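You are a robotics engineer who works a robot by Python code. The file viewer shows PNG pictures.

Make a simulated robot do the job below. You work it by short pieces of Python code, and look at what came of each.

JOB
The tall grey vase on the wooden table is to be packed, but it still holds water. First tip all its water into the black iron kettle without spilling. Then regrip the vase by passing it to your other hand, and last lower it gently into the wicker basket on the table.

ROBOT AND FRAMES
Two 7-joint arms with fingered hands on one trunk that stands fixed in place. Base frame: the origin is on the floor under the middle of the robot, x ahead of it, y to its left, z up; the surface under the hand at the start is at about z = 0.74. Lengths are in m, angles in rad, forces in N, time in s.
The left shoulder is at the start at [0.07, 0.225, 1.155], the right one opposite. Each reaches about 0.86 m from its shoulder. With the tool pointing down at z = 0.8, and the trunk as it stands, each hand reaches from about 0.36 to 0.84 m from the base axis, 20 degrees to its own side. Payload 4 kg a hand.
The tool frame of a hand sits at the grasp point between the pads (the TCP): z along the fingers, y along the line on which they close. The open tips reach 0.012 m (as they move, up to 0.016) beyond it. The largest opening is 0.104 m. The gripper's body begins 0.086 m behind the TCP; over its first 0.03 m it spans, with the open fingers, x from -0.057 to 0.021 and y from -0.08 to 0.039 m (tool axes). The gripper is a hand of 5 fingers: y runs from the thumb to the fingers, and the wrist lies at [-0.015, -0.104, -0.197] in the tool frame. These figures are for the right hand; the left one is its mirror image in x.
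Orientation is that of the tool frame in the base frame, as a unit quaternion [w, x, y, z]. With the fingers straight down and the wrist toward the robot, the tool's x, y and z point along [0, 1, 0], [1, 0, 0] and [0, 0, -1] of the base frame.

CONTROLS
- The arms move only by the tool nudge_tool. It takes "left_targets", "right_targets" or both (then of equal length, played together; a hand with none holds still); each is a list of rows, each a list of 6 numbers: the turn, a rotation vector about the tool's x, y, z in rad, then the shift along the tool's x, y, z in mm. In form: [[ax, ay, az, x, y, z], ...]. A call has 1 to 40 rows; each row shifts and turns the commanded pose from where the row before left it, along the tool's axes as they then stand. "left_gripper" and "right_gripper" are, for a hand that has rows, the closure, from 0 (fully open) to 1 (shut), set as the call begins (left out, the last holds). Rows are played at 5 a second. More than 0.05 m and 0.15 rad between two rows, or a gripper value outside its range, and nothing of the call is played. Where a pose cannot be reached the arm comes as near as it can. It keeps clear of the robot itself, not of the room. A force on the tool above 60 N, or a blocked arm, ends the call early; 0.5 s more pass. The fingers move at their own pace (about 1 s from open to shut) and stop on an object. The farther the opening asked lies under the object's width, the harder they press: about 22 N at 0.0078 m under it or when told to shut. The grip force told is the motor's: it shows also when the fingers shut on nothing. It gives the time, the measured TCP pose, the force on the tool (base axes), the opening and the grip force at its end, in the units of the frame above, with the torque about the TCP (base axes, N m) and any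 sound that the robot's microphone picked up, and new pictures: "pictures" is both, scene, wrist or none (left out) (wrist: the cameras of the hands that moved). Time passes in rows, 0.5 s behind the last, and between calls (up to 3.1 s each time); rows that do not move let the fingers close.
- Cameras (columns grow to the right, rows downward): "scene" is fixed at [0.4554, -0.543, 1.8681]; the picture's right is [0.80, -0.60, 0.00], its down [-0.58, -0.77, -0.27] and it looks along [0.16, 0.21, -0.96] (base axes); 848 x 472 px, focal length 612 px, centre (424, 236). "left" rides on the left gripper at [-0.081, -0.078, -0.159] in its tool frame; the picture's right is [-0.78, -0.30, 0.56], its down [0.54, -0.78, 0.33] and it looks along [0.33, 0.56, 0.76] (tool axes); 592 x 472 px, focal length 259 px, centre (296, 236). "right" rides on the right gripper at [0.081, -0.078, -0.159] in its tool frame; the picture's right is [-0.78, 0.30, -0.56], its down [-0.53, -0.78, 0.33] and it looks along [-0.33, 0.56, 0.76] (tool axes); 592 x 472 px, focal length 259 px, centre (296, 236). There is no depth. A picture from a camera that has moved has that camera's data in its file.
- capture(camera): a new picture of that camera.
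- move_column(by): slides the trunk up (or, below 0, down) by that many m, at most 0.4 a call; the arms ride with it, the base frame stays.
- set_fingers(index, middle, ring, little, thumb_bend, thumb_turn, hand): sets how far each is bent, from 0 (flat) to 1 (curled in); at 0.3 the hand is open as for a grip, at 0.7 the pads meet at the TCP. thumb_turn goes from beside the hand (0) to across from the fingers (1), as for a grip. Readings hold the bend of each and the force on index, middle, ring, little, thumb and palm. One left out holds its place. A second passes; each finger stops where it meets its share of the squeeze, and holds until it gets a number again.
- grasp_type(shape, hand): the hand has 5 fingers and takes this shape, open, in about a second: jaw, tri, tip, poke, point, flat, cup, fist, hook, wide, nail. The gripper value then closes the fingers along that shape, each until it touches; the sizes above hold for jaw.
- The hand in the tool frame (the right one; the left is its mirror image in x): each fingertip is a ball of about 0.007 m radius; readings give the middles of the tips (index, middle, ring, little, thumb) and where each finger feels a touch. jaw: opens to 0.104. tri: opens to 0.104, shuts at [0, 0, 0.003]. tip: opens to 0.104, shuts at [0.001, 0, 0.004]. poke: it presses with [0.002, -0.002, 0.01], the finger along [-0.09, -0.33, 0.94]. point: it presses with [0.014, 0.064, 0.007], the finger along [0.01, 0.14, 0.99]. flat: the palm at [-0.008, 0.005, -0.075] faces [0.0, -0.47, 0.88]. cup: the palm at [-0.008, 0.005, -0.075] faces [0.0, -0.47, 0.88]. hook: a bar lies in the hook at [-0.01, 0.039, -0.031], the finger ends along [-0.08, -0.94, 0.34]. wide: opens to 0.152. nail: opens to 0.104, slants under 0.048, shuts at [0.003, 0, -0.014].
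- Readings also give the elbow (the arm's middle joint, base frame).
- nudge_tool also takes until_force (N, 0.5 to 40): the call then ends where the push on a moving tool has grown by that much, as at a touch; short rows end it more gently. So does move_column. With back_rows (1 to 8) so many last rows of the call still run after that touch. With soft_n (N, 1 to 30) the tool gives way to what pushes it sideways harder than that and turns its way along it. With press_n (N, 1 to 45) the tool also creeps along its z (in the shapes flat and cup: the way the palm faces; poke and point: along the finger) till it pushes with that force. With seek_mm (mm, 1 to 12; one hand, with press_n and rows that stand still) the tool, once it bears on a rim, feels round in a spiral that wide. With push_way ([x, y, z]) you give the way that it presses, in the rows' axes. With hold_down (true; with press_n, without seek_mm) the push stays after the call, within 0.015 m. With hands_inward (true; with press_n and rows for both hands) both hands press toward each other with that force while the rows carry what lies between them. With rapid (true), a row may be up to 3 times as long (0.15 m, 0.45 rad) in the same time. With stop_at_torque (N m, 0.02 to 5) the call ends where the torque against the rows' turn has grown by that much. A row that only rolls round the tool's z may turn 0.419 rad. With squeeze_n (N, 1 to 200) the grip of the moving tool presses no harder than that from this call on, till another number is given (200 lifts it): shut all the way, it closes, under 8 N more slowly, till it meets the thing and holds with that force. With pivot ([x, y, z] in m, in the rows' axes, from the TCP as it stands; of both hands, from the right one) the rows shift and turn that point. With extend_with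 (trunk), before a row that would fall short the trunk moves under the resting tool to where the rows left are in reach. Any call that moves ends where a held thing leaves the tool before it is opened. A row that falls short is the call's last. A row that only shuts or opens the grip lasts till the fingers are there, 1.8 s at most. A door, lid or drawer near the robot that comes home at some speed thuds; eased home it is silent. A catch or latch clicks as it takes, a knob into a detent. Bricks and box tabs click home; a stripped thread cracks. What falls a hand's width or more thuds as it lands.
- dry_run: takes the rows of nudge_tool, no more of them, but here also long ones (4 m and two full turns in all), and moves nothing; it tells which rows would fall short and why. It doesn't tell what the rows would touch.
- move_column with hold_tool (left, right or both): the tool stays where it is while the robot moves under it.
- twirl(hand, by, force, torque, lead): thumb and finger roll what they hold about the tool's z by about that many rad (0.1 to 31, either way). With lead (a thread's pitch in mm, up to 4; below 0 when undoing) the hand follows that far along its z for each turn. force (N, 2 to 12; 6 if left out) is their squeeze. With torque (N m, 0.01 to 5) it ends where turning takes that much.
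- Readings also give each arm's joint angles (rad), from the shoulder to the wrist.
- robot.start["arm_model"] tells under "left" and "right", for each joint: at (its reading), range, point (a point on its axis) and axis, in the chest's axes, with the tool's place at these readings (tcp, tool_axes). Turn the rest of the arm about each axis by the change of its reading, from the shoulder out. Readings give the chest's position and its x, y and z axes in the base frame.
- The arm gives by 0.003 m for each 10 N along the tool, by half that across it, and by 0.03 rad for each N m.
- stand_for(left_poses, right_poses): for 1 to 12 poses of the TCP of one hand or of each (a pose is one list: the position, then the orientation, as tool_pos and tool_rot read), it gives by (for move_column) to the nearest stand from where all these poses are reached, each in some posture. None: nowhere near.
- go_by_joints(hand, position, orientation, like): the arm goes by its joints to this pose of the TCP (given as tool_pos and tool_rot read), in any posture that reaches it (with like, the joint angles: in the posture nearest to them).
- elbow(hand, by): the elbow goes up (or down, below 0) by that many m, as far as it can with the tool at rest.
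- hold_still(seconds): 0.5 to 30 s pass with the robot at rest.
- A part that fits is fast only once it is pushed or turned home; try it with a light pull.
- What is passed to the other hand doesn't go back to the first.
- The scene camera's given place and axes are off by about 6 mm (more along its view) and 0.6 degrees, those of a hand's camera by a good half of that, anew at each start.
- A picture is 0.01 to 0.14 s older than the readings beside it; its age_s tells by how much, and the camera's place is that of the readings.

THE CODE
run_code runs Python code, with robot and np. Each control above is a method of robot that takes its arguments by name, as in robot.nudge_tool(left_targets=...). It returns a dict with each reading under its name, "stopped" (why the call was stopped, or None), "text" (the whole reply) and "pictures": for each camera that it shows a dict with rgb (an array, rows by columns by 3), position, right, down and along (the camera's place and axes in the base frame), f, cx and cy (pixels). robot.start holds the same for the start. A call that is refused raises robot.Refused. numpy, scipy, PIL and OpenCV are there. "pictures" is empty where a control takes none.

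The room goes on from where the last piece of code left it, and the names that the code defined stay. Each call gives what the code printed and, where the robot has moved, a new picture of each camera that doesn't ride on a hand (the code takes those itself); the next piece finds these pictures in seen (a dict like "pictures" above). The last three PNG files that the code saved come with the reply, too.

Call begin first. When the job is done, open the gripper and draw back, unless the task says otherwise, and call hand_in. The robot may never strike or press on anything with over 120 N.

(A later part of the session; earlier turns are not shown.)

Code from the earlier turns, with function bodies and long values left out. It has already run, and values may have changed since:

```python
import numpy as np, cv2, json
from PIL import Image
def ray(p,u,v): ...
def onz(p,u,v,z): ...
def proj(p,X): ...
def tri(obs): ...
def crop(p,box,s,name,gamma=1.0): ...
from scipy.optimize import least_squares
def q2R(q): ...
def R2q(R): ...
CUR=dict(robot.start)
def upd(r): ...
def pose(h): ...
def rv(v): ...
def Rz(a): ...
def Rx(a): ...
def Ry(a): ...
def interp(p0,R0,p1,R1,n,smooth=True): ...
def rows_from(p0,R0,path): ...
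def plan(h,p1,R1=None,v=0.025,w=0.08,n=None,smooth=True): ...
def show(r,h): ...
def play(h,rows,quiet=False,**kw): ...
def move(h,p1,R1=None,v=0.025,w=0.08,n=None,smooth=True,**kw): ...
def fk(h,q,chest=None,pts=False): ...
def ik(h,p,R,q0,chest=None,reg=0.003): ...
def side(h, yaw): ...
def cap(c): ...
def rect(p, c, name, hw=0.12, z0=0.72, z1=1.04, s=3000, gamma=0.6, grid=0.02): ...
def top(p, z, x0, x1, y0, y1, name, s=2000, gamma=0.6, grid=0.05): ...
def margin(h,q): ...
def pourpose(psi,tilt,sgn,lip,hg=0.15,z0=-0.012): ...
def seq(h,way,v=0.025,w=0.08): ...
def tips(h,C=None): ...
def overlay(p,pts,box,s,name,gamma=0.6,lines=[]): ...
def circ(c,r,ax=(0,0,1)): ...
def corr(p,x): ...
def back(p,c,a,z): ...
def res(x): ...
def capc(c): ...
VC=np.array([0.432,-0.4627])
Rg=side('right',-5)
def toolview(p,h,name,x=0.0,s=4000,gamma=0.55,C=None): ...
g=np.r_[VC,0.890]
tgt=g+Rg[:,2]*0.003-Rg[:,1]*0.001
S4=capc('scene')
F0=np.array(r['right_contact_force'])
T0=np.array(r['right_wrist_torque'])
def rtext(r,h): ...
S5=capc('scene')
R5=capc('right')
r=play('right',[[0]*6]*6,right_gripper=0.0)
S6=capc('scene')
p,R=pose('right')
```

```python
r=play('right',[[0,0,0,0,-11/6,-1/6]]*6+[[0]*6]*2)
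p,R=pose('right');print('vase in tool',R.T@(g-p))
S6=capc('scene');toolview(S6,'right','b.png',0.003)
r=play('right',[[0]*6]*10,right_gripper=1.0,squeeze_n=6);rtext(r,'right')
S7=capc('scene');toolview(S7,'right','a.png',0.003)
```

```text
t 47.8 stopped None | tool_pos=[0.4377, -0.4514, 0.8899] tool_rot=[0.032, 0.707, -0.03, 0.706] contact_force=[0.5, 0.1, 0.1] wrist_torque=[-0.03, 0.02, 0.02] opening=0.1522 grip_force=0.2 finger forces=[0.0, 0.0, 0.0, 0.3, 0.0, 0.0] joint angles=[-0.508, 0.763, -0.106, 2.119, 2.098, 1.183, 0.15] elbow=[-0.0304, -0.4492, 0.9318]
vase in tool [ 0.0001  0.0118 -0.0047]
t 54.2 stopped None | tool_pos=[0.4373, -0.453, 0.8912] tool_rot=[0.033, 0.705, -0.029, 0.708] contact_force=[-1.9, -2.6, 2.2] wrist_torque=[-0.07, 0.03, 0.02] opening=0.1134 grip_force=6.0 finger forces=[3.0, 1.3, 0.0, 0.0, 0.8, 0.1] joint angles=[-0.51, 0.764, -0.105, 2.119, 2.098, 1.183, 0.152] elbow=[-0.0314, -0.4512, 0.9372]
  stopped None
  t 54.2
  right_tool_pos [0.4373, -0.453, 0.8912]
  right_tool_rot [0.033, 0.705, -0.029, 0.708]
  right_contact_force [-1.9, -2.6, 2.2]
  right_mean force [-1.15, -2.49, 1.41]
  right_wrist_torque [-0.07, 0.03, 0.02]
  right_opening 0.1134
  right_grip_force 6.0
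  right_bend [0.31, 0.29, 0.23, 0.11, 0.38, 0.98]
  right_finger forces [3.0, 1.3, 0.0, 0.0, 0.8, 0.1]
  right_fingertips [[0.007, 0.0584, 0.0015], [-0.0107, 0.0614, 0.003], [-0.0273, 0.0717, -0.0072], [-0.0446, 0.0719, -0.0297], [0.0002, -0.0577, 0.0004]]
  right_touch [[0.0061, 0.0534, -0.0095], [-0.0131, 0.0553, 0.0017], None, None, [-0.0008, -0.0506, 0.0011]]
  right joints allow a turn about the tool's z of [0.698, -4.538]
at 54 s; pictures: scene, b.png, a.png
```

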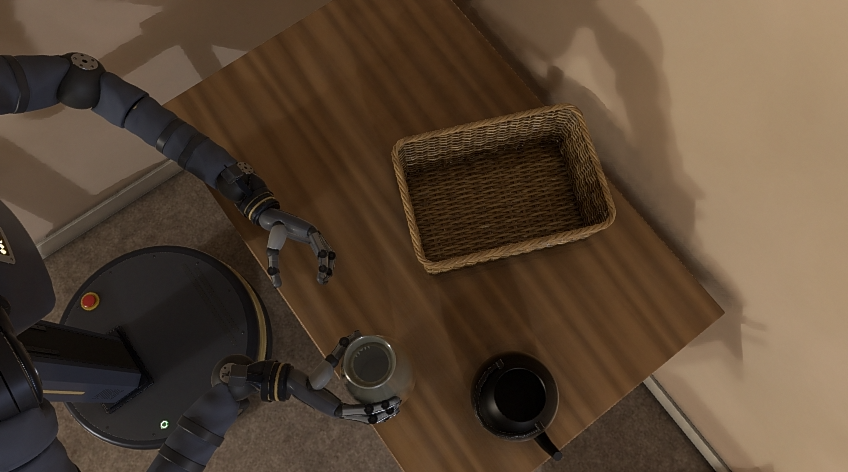

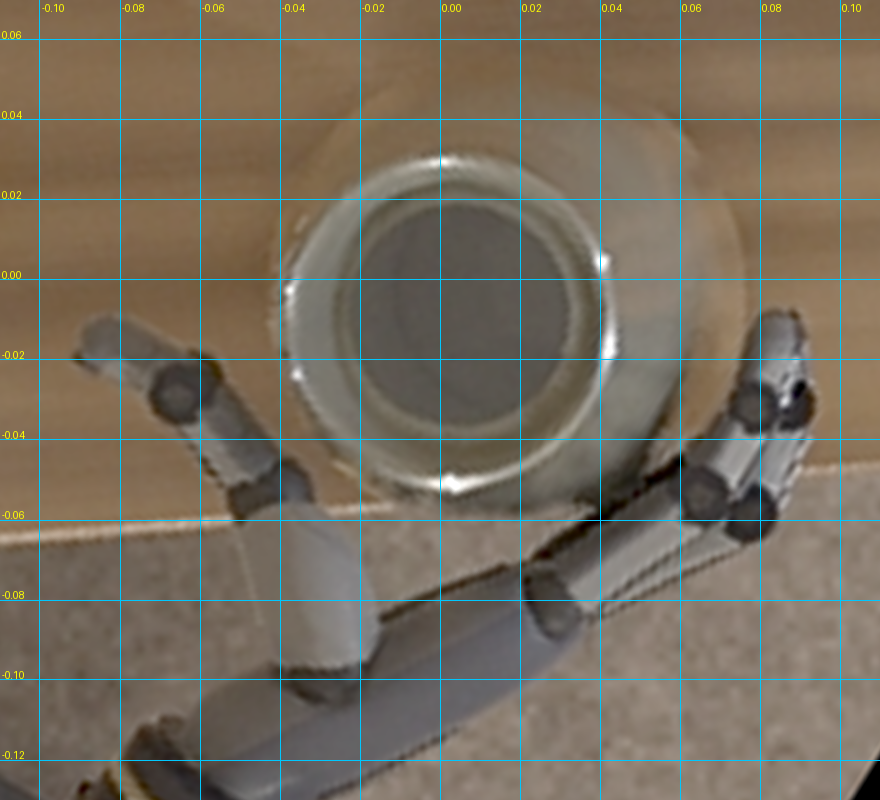

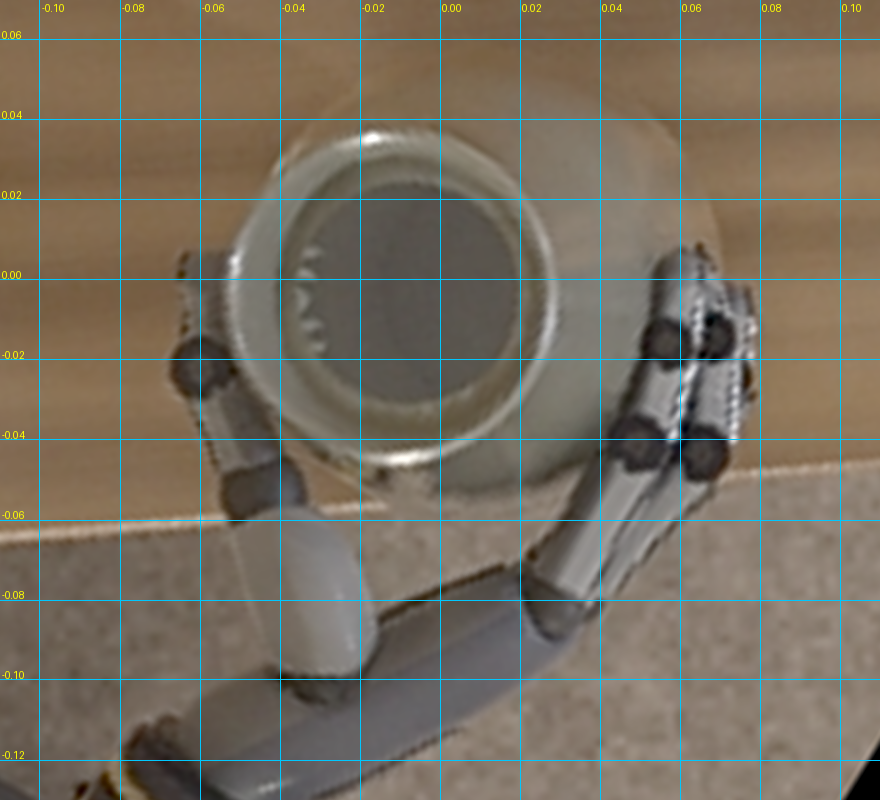

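```python
r=play('right',[[0,0,0,0,1.0,-0.35]]*8+[[0]*6]*4,quiet=True);rtext(r,'right')
S7=capc('scene');toolview(S7,'right','b.png',0.003)
r=play('right',[[0]*6]*10,right_gripper=1.0,squeeze_n=12,quiet=True);rtext(r,'right')
S8=capc('scene');toolview(S8,'right','a.png',0.003)
_=overlay(S8,tips('right'),(290,310,450,472),6,'c.png',lines=[circ(np.r_[VC,0.991],0.0372),circ(np.r_[VC,0.803],0.063)])
```

```text
stopped None
  t 56.7
  right_tool_pos [0.4355, -0.4601, 0.8901]
  right_tool_rot [0.031, 0.706, -0.032, 0.707]
  right_contact_force [-0.4, -0.4, -0.3]
  right_mean force [-0.6, -0.06, -0.01]
  right_wrist_torque [0.07, -0.02, -0.06]
  right_opening 0.1125
  right_grip_force 5.8
  right_bend [0.31, 0.3, 0.23, 0.11, 0.38, 0.98]
  right_finger forces [1.8, 0.4, 0.0, 0.0, 2.1, 0.0]
  right_fingertips [[0.0067, 0.0591, 0.0022], [-0.0114, 0.0601, 0.0031], [-0.0273, 0.0717, -0.0072], [-0.0446, 0.0719, -0.0297], [-0.0003, -0.0582, -0.0004]]
  right_touch [[0.0057, 0.0528, -0.0095], [-0.0121, 0.0532, 0.0024], None, None, [-0.0013, -0.0526, 0.0011]]
  right joints allow a turn about the tool's z of [0.698, -4.538]
  stopped None
  t 58.8
  right_tool_pos [0.4354, -0.46, 0.8903]
  right_tool_rot [0.03, 0.706, -0.032, 0.707]
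  right_contact_force [-0.7, 0.0, 1.0]
  right_mean force [-0.65, -0.19, 0.89]
  right_wrist_torque [0.11, -0.03, -0.01]
  right_opening 0.1093
  right_grip_force 11.8
  right_bend [0.31, 0.3, 0.25, 0.11, 0.37, 0.98]
  right_finger forces [7.4, 1.8, 0.0, 0.0, 9.1, 0.0]
  right_fingertips [[0.0066, 0.0603, 0.0021], [-0.0109, 0.0591, 0.0042], [-0.0274, 0.0679, -0.0045], [-0.0446, 0.0719, -0.0297], [0.0001, -0.0581, 0.0009]]
  right_touch [[0.0071, 0.0463, -0.0205], [-0.0119, 0.0526, 0.0029], None, None, [-0.0011, -0.052, -0.0023]]
  right joints allow a turn about the tool's z of [0.698, -4.538]
at 59 s; pictures: scene, b.png, a.png, c.png
```

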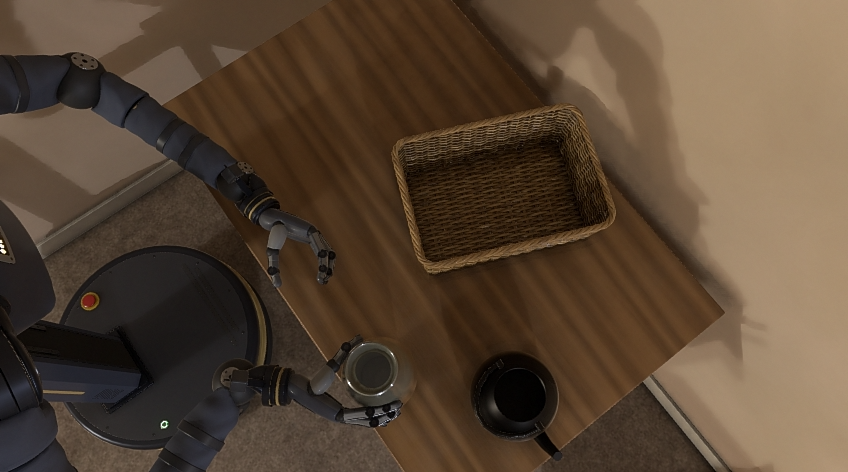

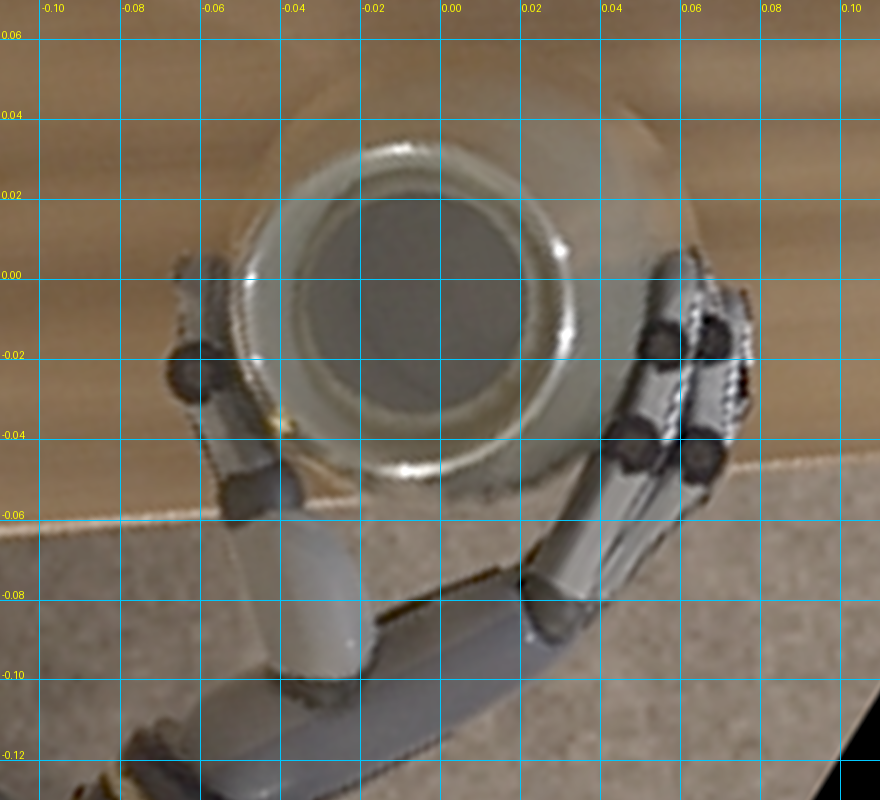

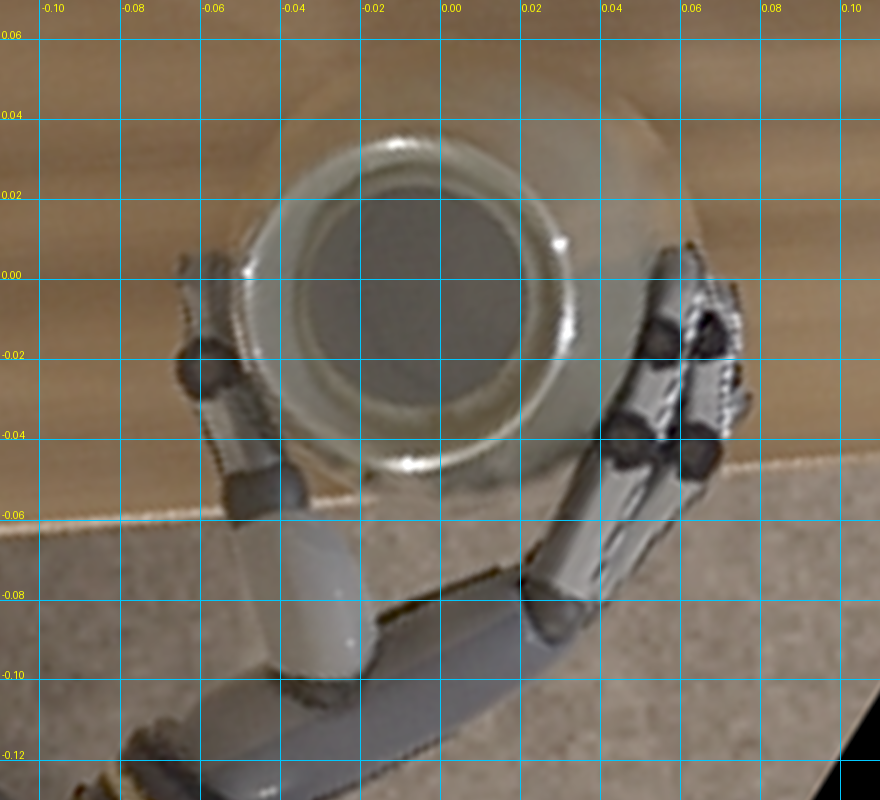

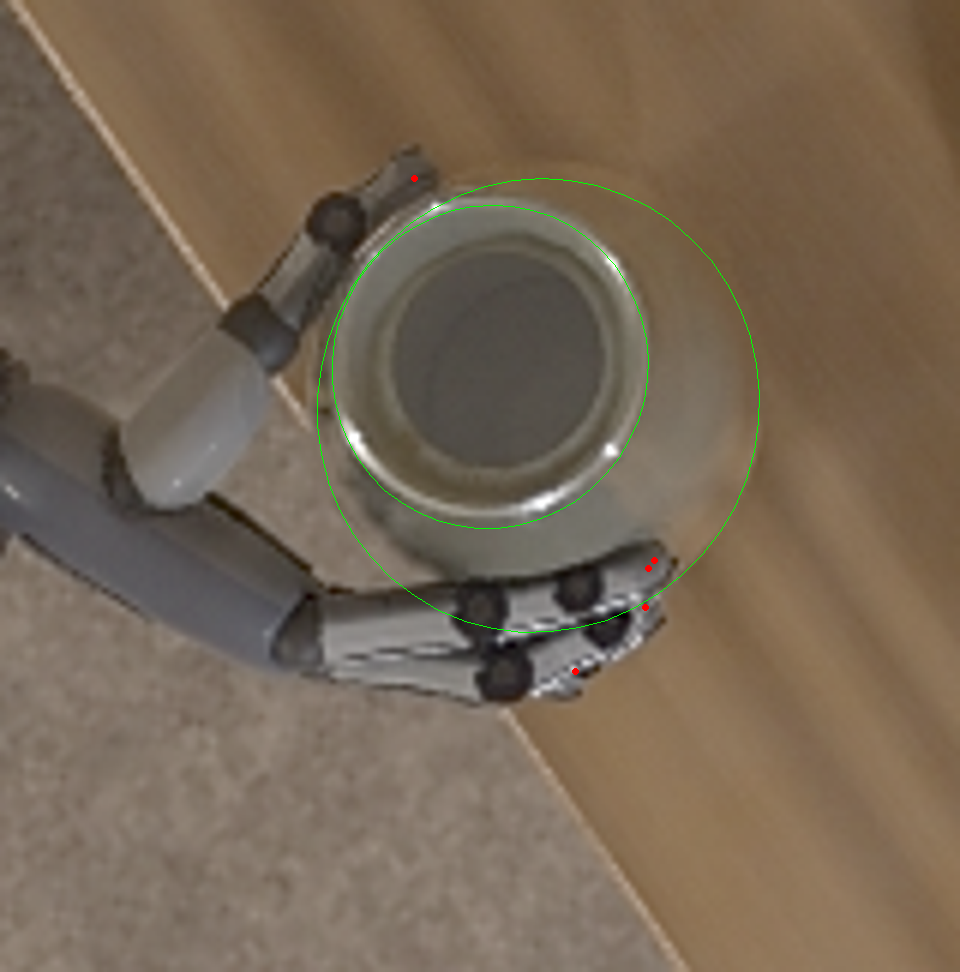

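```python
def brief(r,h='right'):
    print('t',r['t'],r['stopped'],'pos',r[h+'_tool_pos'],'F',r.get(h+'_mean force',r[h+'_contact_force']),'T',r[h+'_wrist_torque'],'open',r[h+'_opening'],'grip',r[h+'_grip_force'],'ff',r[h+'_finger forces'],'\n   touch',r.get(h+'_touch'),[ (k,r[k]) for k in r if 'sound' in k or 'hear' in k])
r=play('right',[[0]*6]*10,right_gripper=1.0,squeeze_n=17,quiet=True);brief(r)
r=play('right',[[0]*6]*15,right_gripper=1.0,squeeze_n=200,quiet=True);brief(r);print(r['right_bend'])
S8=capc('scene');toolview(S8,'right','a.png',0.003);R8=capc('right');crop(R8,(0,0,592,472),2,'b.png',0.7)
```

```text
t 60.9 None pos [0.4353, -0.4599, 0.8905] F [-0.35, -0.73, 1.66] T [0.09, -0.01, 0.03] open 0.1062 grip 17.1 ff [14.9, 2.5, 0.0, 0.0, 15.9, 0.0] 
   touch [[0.007, 0.0456, -0.0219], [-0.0119, 0.052, 0.0033], None, None, [0.0002, -0.053, -0.0028]] []
t 64.0 None pos [0.4349, -0.4601, 0.8897] F [-0.47, 2.1, 1.11] T [0.06, -0.03, -0.02] open 0.0958 grip 22.0 ff [14.2, 4.1, 1.3, 0.1, 21.3, 0.1] 
   touch [[0.0073, 0.0464, -0.0208], [-0.0114, 0.0528, 0.0027], [-0.0285, 0.0563, -0.0047], None, [-0.0007, -0.0507, -0.0047]] []
[0.3, 0.31, 0.29, 0.14, 0.36, 0.98]
at 64 s; pictures: scene, a.png, b.png
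```

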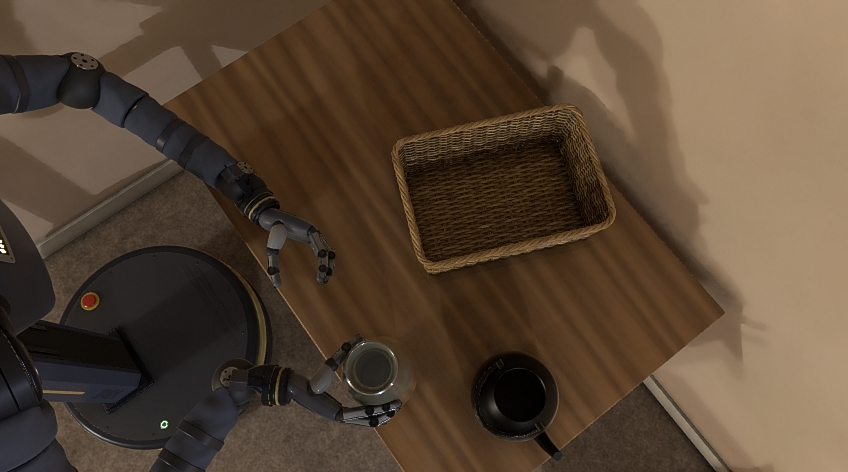

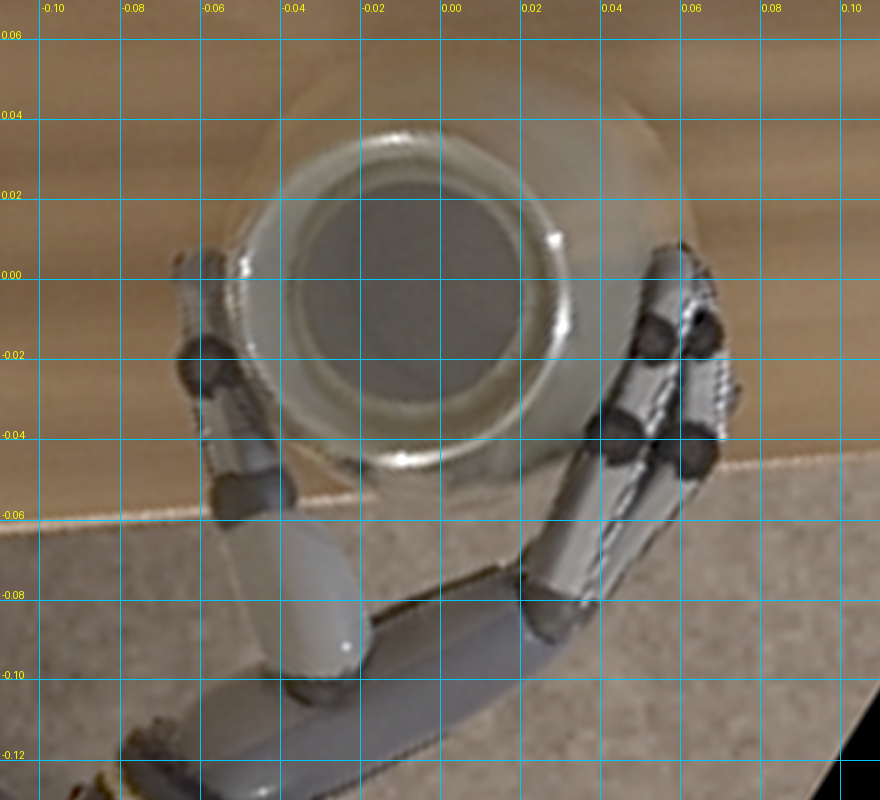

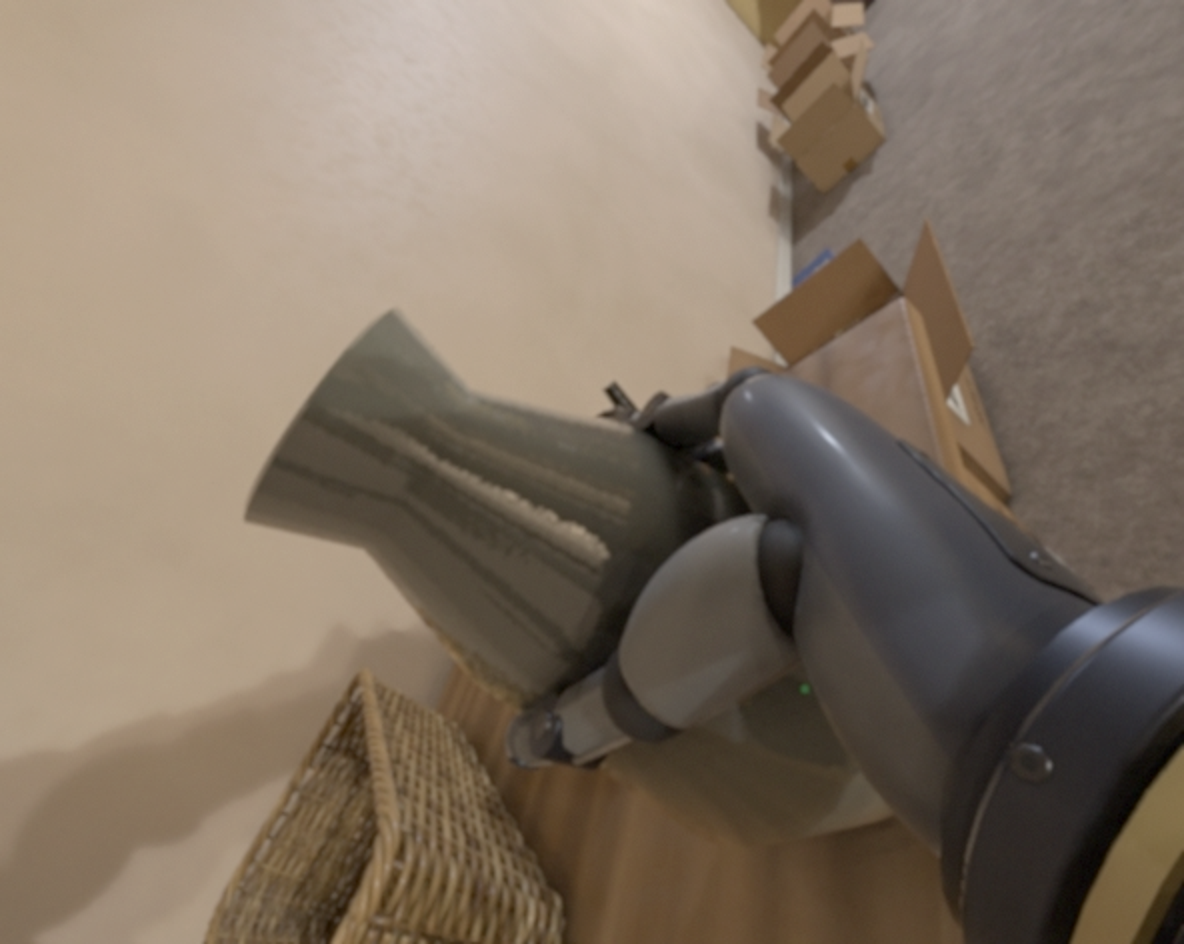

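```python
def cmp(pa,pb,name,box=(100,130,380,400),s=3.5):
    a=crop(pa,box,s,'tmp.jpg',0.7).convert('L');b=crop(pb,box,s,'tmp.jpg',0.7).convert('L')
    Image.merge('RGB',(a,b,b)).save(name)
r=play('right',[[0,0,0,1.2,0,0]]*10+[[0]*6]*3,quiet=True);brief(r)
r=upd(robot.hold_still(seconds=2));brief(r)
R9=capc('right');cmp(R8,R9,'a.png');L9=capc('left');_=rect(L9,VC,'b.png')
```

```text
t 67.4 None pos [0.4334, -0.4606, 0.9015] F [0.36, 0.07, -8.94] T [0.01, -0.03, -0.02] open 0.0973 grip 21.9 ff [19.8, 5.3, 3.7, 1.7, 29.5, 0.1] 
   touch [[0.0067, 0.0455, -0.0226], [-0.0125, 0.0547, 0.0029], [-0.0291, 0.0573, -0.0068], [-0.0462, 0.0513, -0.0341], [-0.0014, -0.0504, -0.009]] []
t 69.4 None pos [0.4331, -0.4611, 0.9017] F [-0.01, 0.12, -8.63] T [-0.01, -0.02, 0.01] open 0.0986 grip 21.9 ff [14.2, 5.6, 3.6, 5.3, 27.9, 0.1] 
   touch [[0.0057, 0.0532, -0.0064], [-0.013, 0.0547, 0.0033], [-0.0286, 0.0568, -0.0064], [-0.0452, 0.0499, -0.0335], [-0.001, -0.0495, -0.0097]] []
dist 0.39043900119218206 right [-1.      0.0028  0.    ] camz 0.9179113029447172
at 69 s; pictures: scene, a.png, b.png
```

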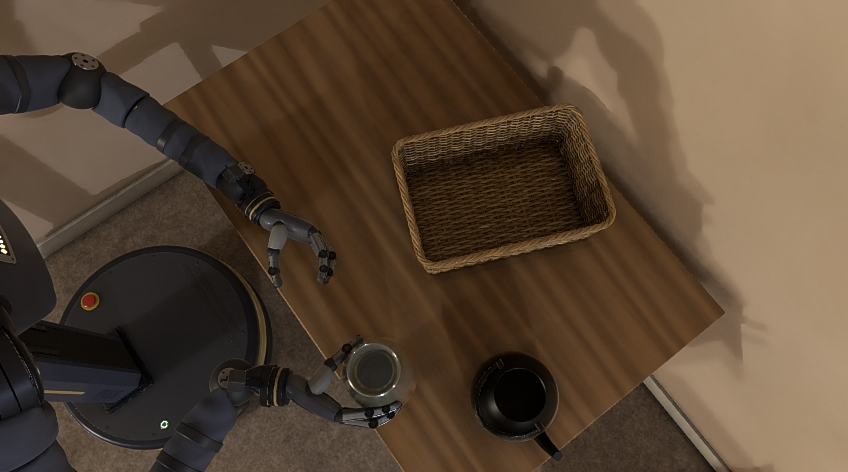

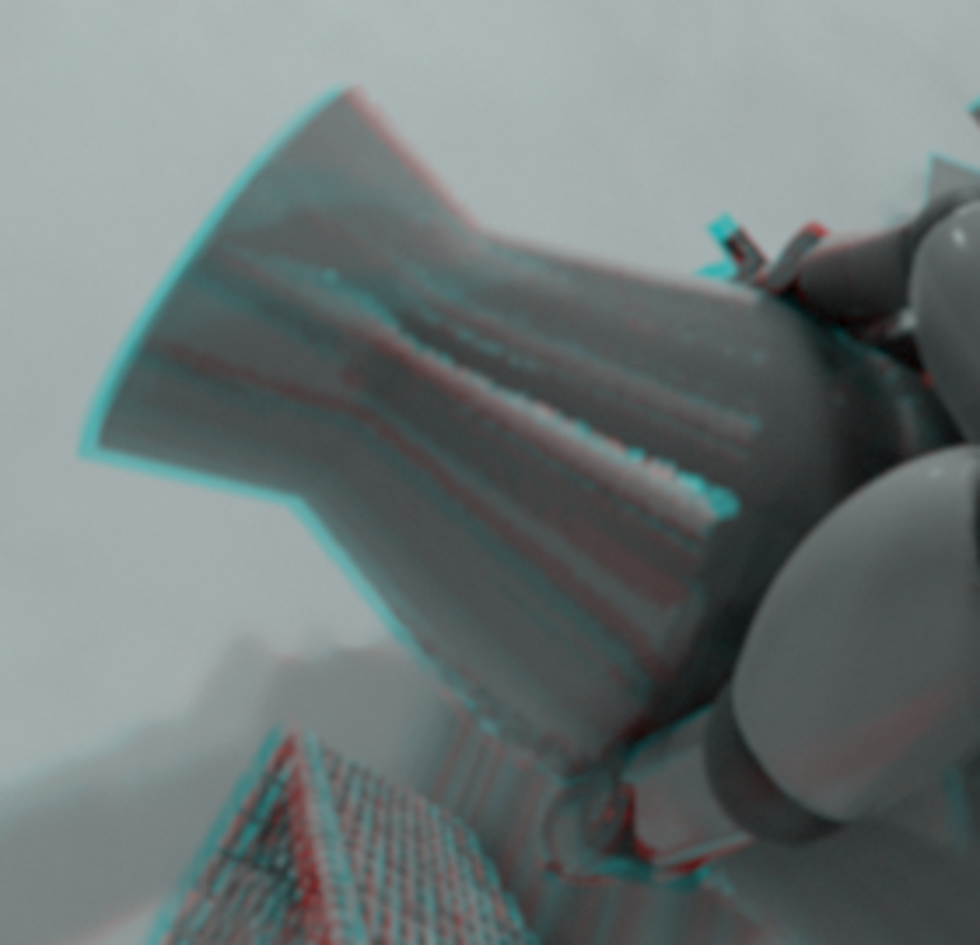

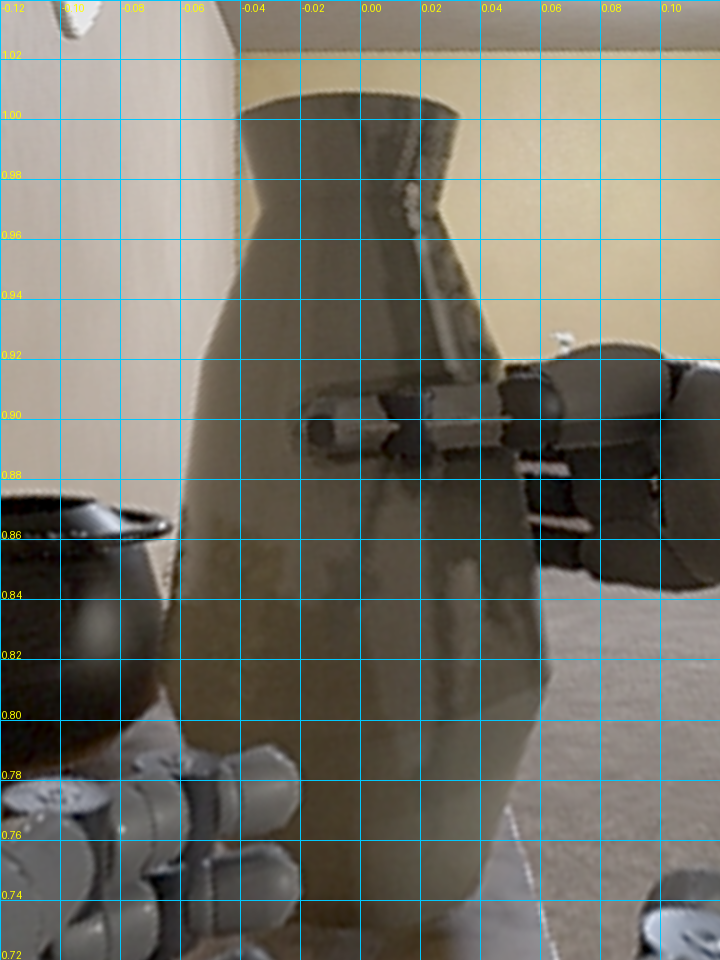

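```python
for i in range(3):
    r=upd(robot.hold_still(seconds=4));brief(r)
R10=capc('right');cmp(R9,R10,'a.png')
toolview(capc('scene'),'right','b.png',0.003)
```

```text
t 73.4 None pos [0.4331, -0.4611, 0.9017] F [0.01, -0.05, -8.79] T [0.0, 0.01, 0.02] open 0.0974 grip 21.6 ff [16.5, 5.7, 1.9, 6.1, 29.9, 0.1] 
   touch [[0.0076, 0.0464, -0.0219], [-0.0109, 0.054, 0.0035], [-0.0288, 0.057, -0.0049], [-0.0463, 0.0498, -0.0322], [-0.0017, -0.0501, -0.0103]] []
t 77.4 None pos [0.4331, -0.4611, 0.9017] F [0.15, 0.05, -8.8] T [0.0, -0.07, -0.01] open 0.0975 grip 21.7 ff [15.5, 5.0, 2.2, 6.0, 28.1, 0.1] 
   touch [[0.0071, 0.046, -0.022], [-0.0123, 0.0539, 0.0028], [-0.0288, 0.0558, -0.0051], [-0.0458, 0.0481, -0.032], [-0.0006, -0.0498, -0.0111]] []
t 81.4 None pos [0.4331, -0.4611, 0.9017] F [-0.15, -0.06, -8.87] T [-0.03, 0.0, 0.01] open 0.0975 grip 21.9 ff [15.9, 5.8, 2.5, 3.9, 27.5, 0.0] 
   touch [[0.0065, 0.0465, -0.0218], [-0.0129, 0.0538, 0.0032], [-0.0286, 0.0571, -0.0046], [-0.0458, 0.0502, -0.0323], [-0.0017, -0.0493, -0.0089]] []
at 81 s; pictures: scene, a.png, b.png
```

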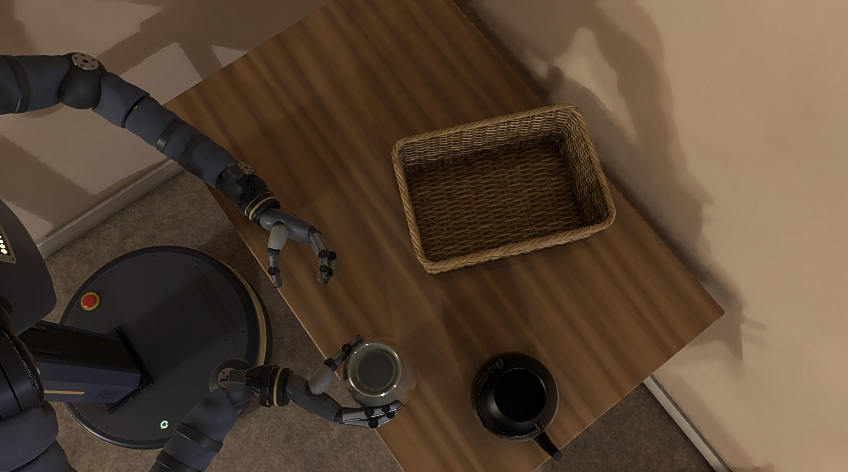

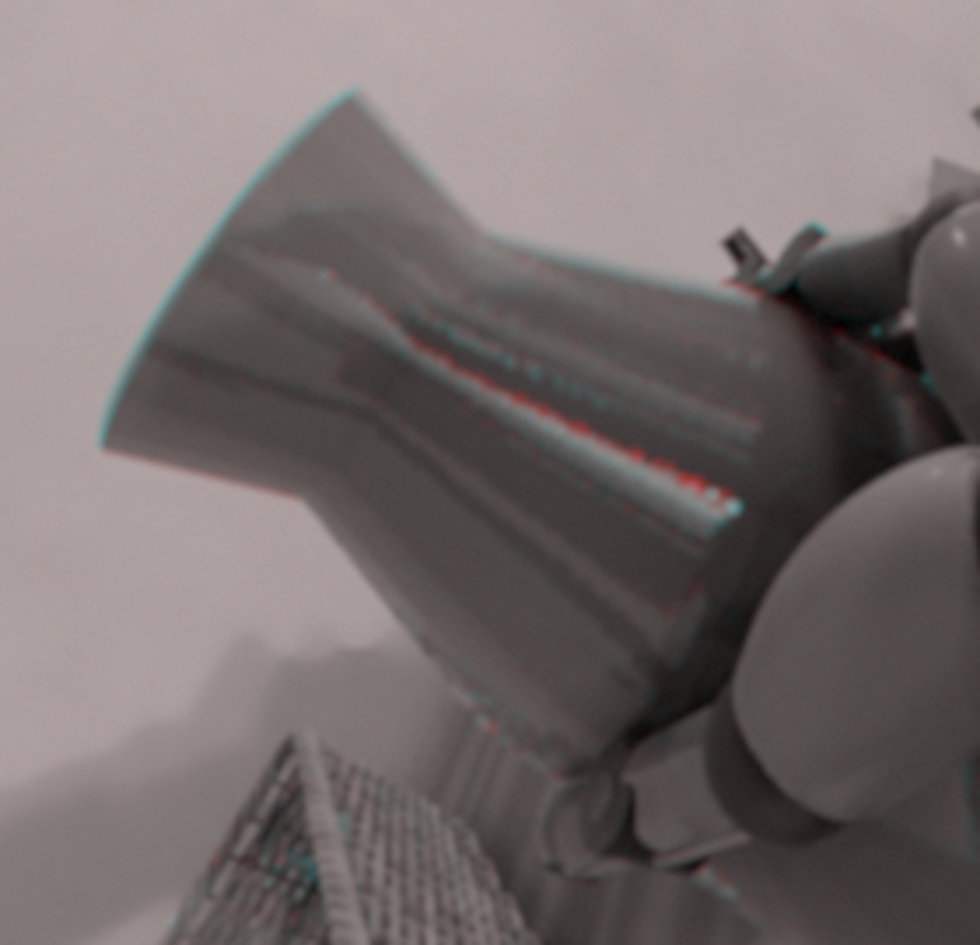

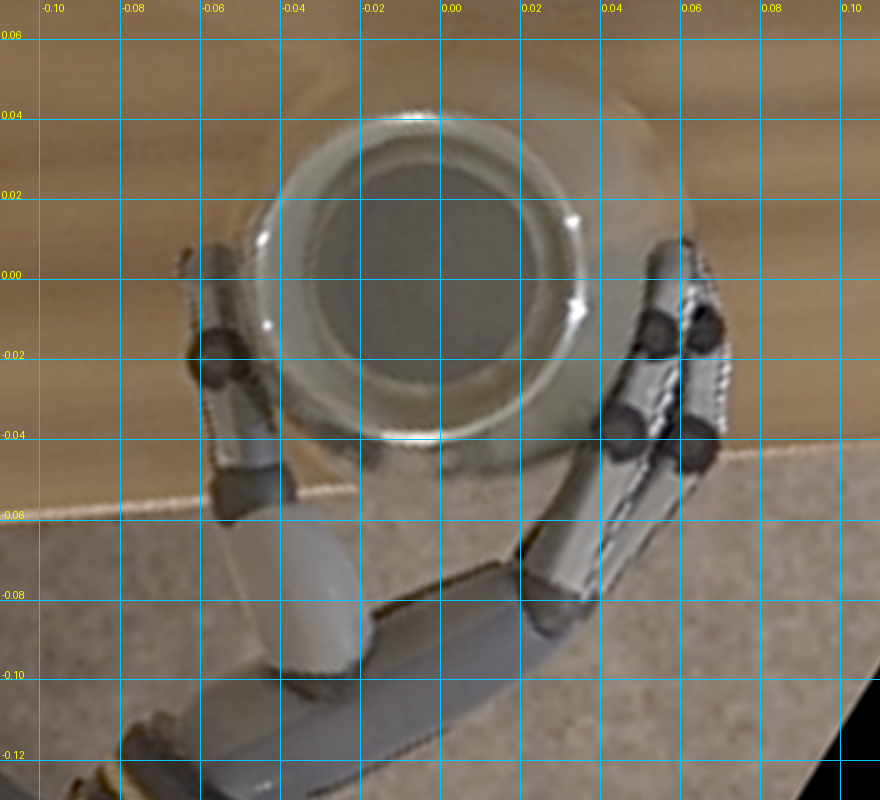

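```python
from scipy.ndimage import map_coordinates, gaussian_filter
PROF=np.array([[0,0.041],[0.063,0.063],[0.17,0.049],[0.22,0.030],[0.251,0.0372]])
def vframe(x,P,R):
    # x: offset of the point at h=0.15 in tool axes, and two small tilts of the axis
    a=np.array([1,x[3],x[4]]);a/=np.linalg.norm(a)
    return P+R@(x[:3]-0.15*a),R@a
def sil(b,a,cam,segs,n=8,rim=True):
    # outline points (3D) with a neighbour for the tangent
    o=cam-b;oh=o@a;e1=o-oh*a;D=np.linalg.norm(e1);e1/=D;e2=np.cross(a,e1);out=[]
    for i,s0,s1,sides in segs:
        (h0,r0),(h1,r1)=PROF[i],PROF[i+1];k=(r1-r0)/(h1-h0)
        c=np.clip((r0+k*(oh-h0))/D,-1,1);s=np.sqrt(1-c*c)
        for sg in sides:
            u=c*e1+sg*s*e2
            for t in np.linspace(s0,s1,n):
                h=h0+(h1-h0)*t;out.append((b+a*h+u*(r0+k*(h-h0)),a+k*u))
    if rim:
        h,r=PROF[-1];sg=1 if oh<h else -1
        for t in np.linspace(-1.1,1.1,12):
            out.append((b+a*h+r*(sg*np.cos(t)*e1+np.sin(t)*e2),-sg*np.sin(t)*e1+np.cos(t)*e2))
    return np.array([q[0] for q in out]),np.array([q[1] for q in out])
SEG_R=[(3,0.15,0.85,(1,-1)),(2,0.3,0.9,(1,-1))]
def fitv(views,x0,P,R,win=(6,3,2),prior=0.01):
    x=np.array(x0,float)
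    for w in win:
        T=[]
        for p,segs,rim in views:
            G=gaussian_filter(p['rgb'].astype(float),(0.7,0.7,0))
            X,D=sil(*vframe(x,P,R),p['position'],segs,rim=rim);uv=proj(p,X);t=proj(p,X+1e-3*D)-uv;t/=np.linalg.norm(t,axis=1)[:,None];nn=np.c_[-t[:,1],t[:,0]]
            s=np.arange(-w,w+.01,0.1);Q=uv[:,None]+s[None,:,None]*nn[:,None]
            I=np.stack([map_coordinates(G[...,c],[Q[...,1]-.5,Q[...,0]-.5],order=3,mode='nearest') for c in range(3)],-1)
            g=np.linalg.norm(np.gradient(I,axis=1),axis=2);j=g.argmax(1)
            T.append((uv+s[j][:,None]*nn,nn,(j>0)&(j<len(s)-1)))
        def f(y):
            o=[]
            for (p,segs,rim),(E,nn,ok) in zip(views,T):
                X,_=sil(*vframe(y,P,R),p['position'],segs,rim=rim);o.append(((proj(p,X)-E)*nn).sum(1)*ok)
            return np.r_[np.concatenate(o),(y-x0)/np.array([prior]*3+[prior*10]*2)*0.3]
        s_=least_squares(f,x,loss='soft_l1',f_scale=0.4,x_scale=[1e-3]*3+[1e-2]*2);x=s_.x
    return x,np.median(np.abs(f(x)[:-5]))
def tool_from_cam(p,ref,Pref,Rref):
    B=lambda q:np.stack([q['right'],q['down'],q['along']],1)
    Rw=B(p)@B(ref).T;return p['position']+Rw@(Pref-ref['position']),Rw@Rref
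REF=(R10,*pose('right'))
xv=np.array([0,0.001,0.004,0,0.])
for nm,p in [('R8',R8),('R9',R9),('R10',R10)]:
    print(nm,fitv([(p,SEG_R,True)],xv,*tool_from_cam(p,*REF)))
for i in range(2):
    r=upd(robot.hold_still(seconds=7));p=capc('right');print(r['t'],fitv([(p,SEG_R,True)],xv,*tool_from_cam(p,*REF)))
```

```text
R8 (array([-0.0003, -0.0004, -0.0021,  0.0298,  0.0671]), np.float64(0.3607089794082017))
R9 (array([-0.0017,  0.0014, -0.0013,  0.0448,  0.0777]), np.float64(0.35809773582800225))
R10 (array([-0.0024,  0.0015, -0.0004,  0.044 ,  0.0777]), np.float64(0.40874966010575536))
88.4 (array([-0.0026,  0.0011, -0.0006,  0.0506,  0.0824]), np.float64(0.4151743179792985))
95.4 (array([-0.0032,  0.001 ,  0.0011,  0.0295,  0.096 ]), np.float64(0.3353518684906605))
at 95 s; pictures: scene
```

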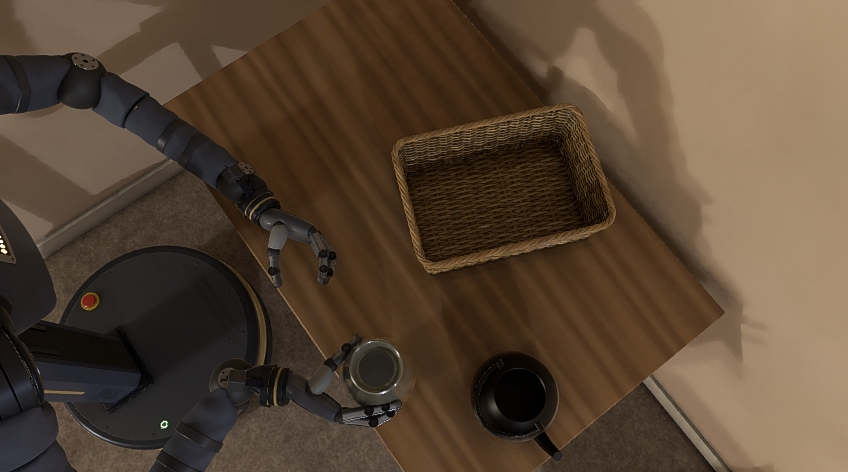

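```python
S11=capc('scene');toolview(S11,'right','a.png',0.003);brief(r)
r=play('right',[[0,0,0,-1.0,0,0]]*14,quiet=True,until_force=7);brief(r)
r=play('right',[[0]*6]*4,quiet=True,right_gripper=1.0,squeeze_n=8);brief(r)
S12=capc('scene');toolview(S12,'right','b.png',0.003)
L12=capc('left');_=rect(L12,VC,'c.png')
```

```text
t 95.4 None pos [0.4331, -0.461, 0.9017] F [-0.05, 0.09, -8.81] T [-0.01, -0.02, -0.01] open 0.0976 grip 22.1 ff [17.3, 5.3, 1.5, 2.2, 25.9, 0.1] 
   touch [[0.0071, 0.044, -0.022], [-0.0122, 0.0537, 0.0042], [-0.0286, 0.0558, -0.0049], [-0.0463, 0.0493, -0.032], [-0.0011, -0.0503, -0.0112]] []
t 98.1 stopped in row 11 (right hand): the force on the tool changed by as much as was asked; the commanded pose now lies on the row's line, as far along as the tool got pos [0.4327, -0.4584, 0.8957] F [-0.8, 1.0, -5.0] T [0.05, 0.02, 0.01] open 0.0982 grip 22.1 ff [16.4, 6.1, 2.4, 1.7, 27.2, 0.0] 
   touch [[0.0063, 0.0529, -0.0051], [-0.011, 0.0543, 0.0035], [-0.0288, 0.0561, -0.0057], [-0.0463, 0.0491, -0.0331], [-0.0001, -0.049, -0.0101]] []
t 99.4 None pos [0.4326, -0.4583, 0.8961] F [-1.61, 0.26, -2.99] T [-0.17, 0.09, 0.0] open 0.0934 grip 8.2 ff [6.0, 1.2, 0.4, 3.1, 9.2, 0.0] 
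   touch [[0.0074, 0.0444, -0.0212], [-0.0109, 0.0519, 0.004], [-0.0281, 0.0556, -0.0052], [-0.0461, 0.0479, -0.0319], [-0.0018, -0.0514, -0.013]] []
dist 0.39093458745339993 right [-1.      0.0008  0.    ] camz 0.9183119281726119
at 99 s; pictures: scene, a.png, b.png, c.png
```

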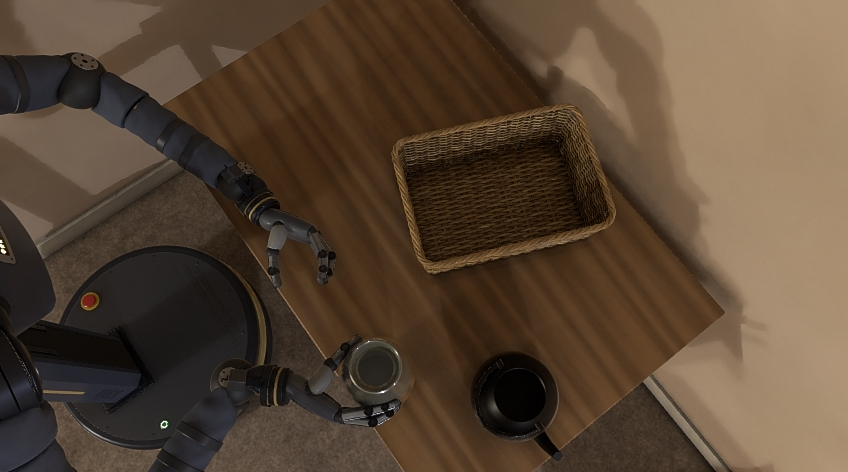

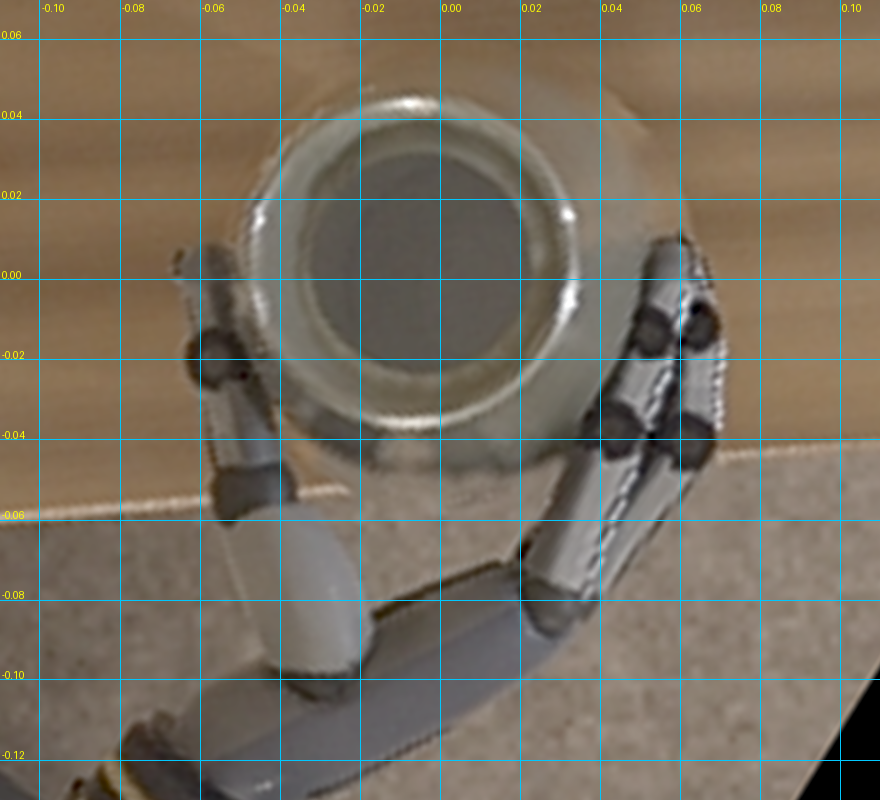

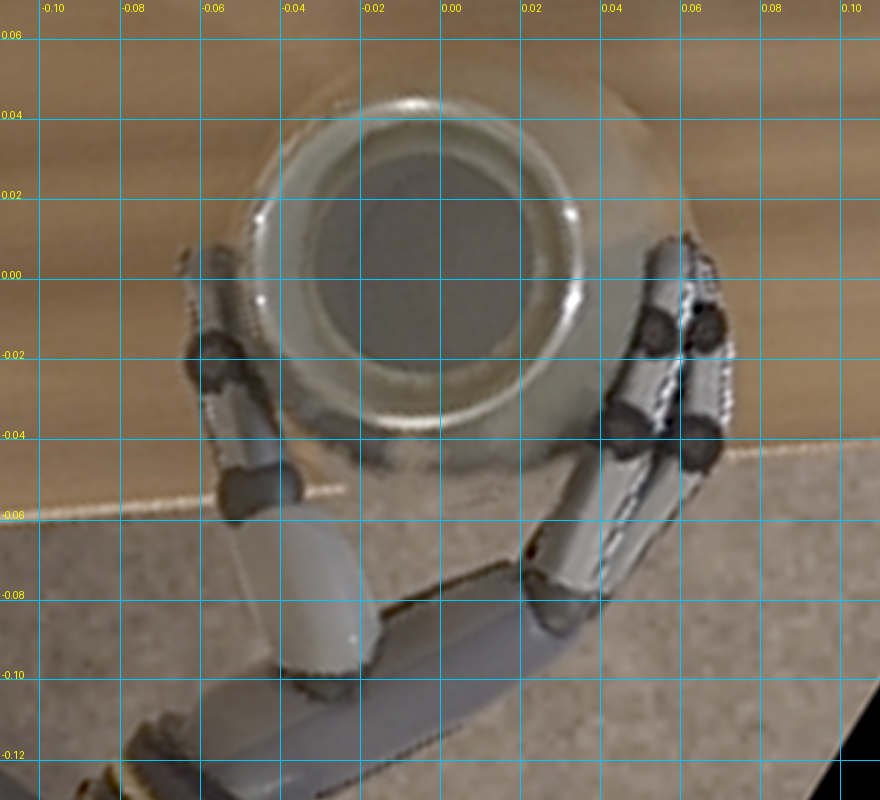

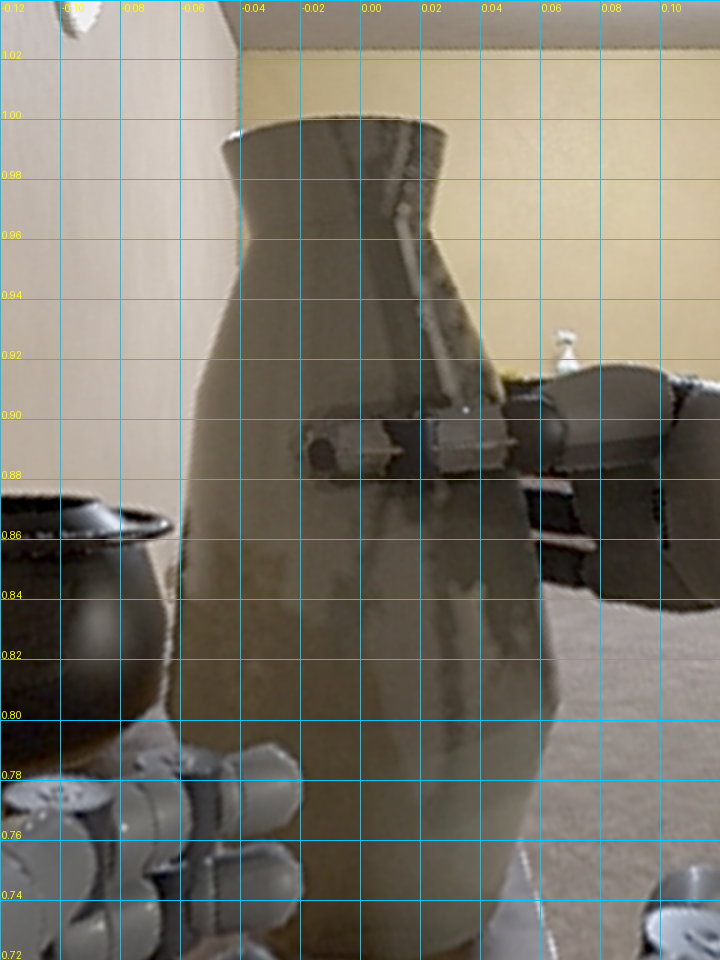

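```python
r=play('right',[[0]*6]*4,quiet=True,right_gripper=1.0,squeeze_n=18);brief(r)
p,R=pose('right')
r=move('right',p+[0.0,0,0.010],Ry(-3)@R,n=6,quiet=True);brief(r)
p,R=pose('right')
r=move('right',p+[0.033,0,0.0],R,n=8,quiet=True);brief(r)
S12=capc('scene');L12=capc('left');R12=capc('right')
p,R=pose('right')
SEG_L=[(3,0.15,0.85,(1,-1)),(2,0.2,0.8,(1,-1)),(1,0.05,0.25,(1,-1))]
xv,e=fitv([(R12,SEG_R,True),(L12,SEG_L,True)],np.array([-0.003,0.001,0.003,0.02,0.06]),p,R);print(xv,e,vframe(xv,p,R))
_=rect(L12,p[:2],'c.png');_=rect(R12,p[:2],'b.png');toolview(S12,'right','a.png',0.003)
```

```text
t 100.5 None pos [0.4329, -0.4581, 0.8962] F [-1.94, -0.62, -1.85] T [-0.15, -0.01, -0.03] open 0.096 grip 18.1 ff [21.4, 2.8, 2.0, 0.9, 24.7, 0.1] 
   touch [[0.0085, 0.0431, -0.0213], [-0.0113, 0.0507, 0.0039], [-0.0282, 0.0542, -0.0036], [-0.046, 0.0477, -0.0312], [-0.0007, -0.0512, -0.0127]] []
t 101.7 None pos [0.4343, -0.4599, 0.9042] F [-0.5, 1.1, -8.4] T [-0.09, 0.03, -0.04] open 0.0958 grip 17.9 ff [18.6, 2.4, 1.6, 7.9, 28.9, 0.1] 
   touch [[0.0074, 0.0431, -0.0212], [-0.0111, 0.0497, 0.0038], [-0.0276, 0.0533, -0.0027], [-0.0446, 0.0459, -0.0295], [0.0007, -0.0523, -0.0126]] []
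t 103.8 None pos [0.4672, -0.4599, 0.908] F [-2.7, -2.4, -0.4] T [-0.39, 0.2, -0.08] open 0.0953 grip 17.9 ff [5.6, 5.2, 1.4, 7.7, 17.3, 0.0] 
   touch [[0.0061, 0.047, 0.0057], [-0.0112, 0.0502, 0.0045], [-0.0283, 0.0507, 0.0017], [-0.0453, 0.0427, -0.028], [0.0, -0.0494, -0.0049]] []
[-0.0018  0.0033  0.0067  0.0483  0.0746] 0.5930561397453933 (array([ 0.4703, -0.4583,  0.7568]), array([ 0.0225, -0.0368,  0.9991]))
dist 0.3899893605964731 right [-0.996  -0.0892  0.    ] camz 0.918211748199156
dist 0.17905011714444963 right [-0.5168 -0.8561  0.    ] camz 0.9816982429290666
at 104 s; pictures: scene, c.png, b.png, a.png
```

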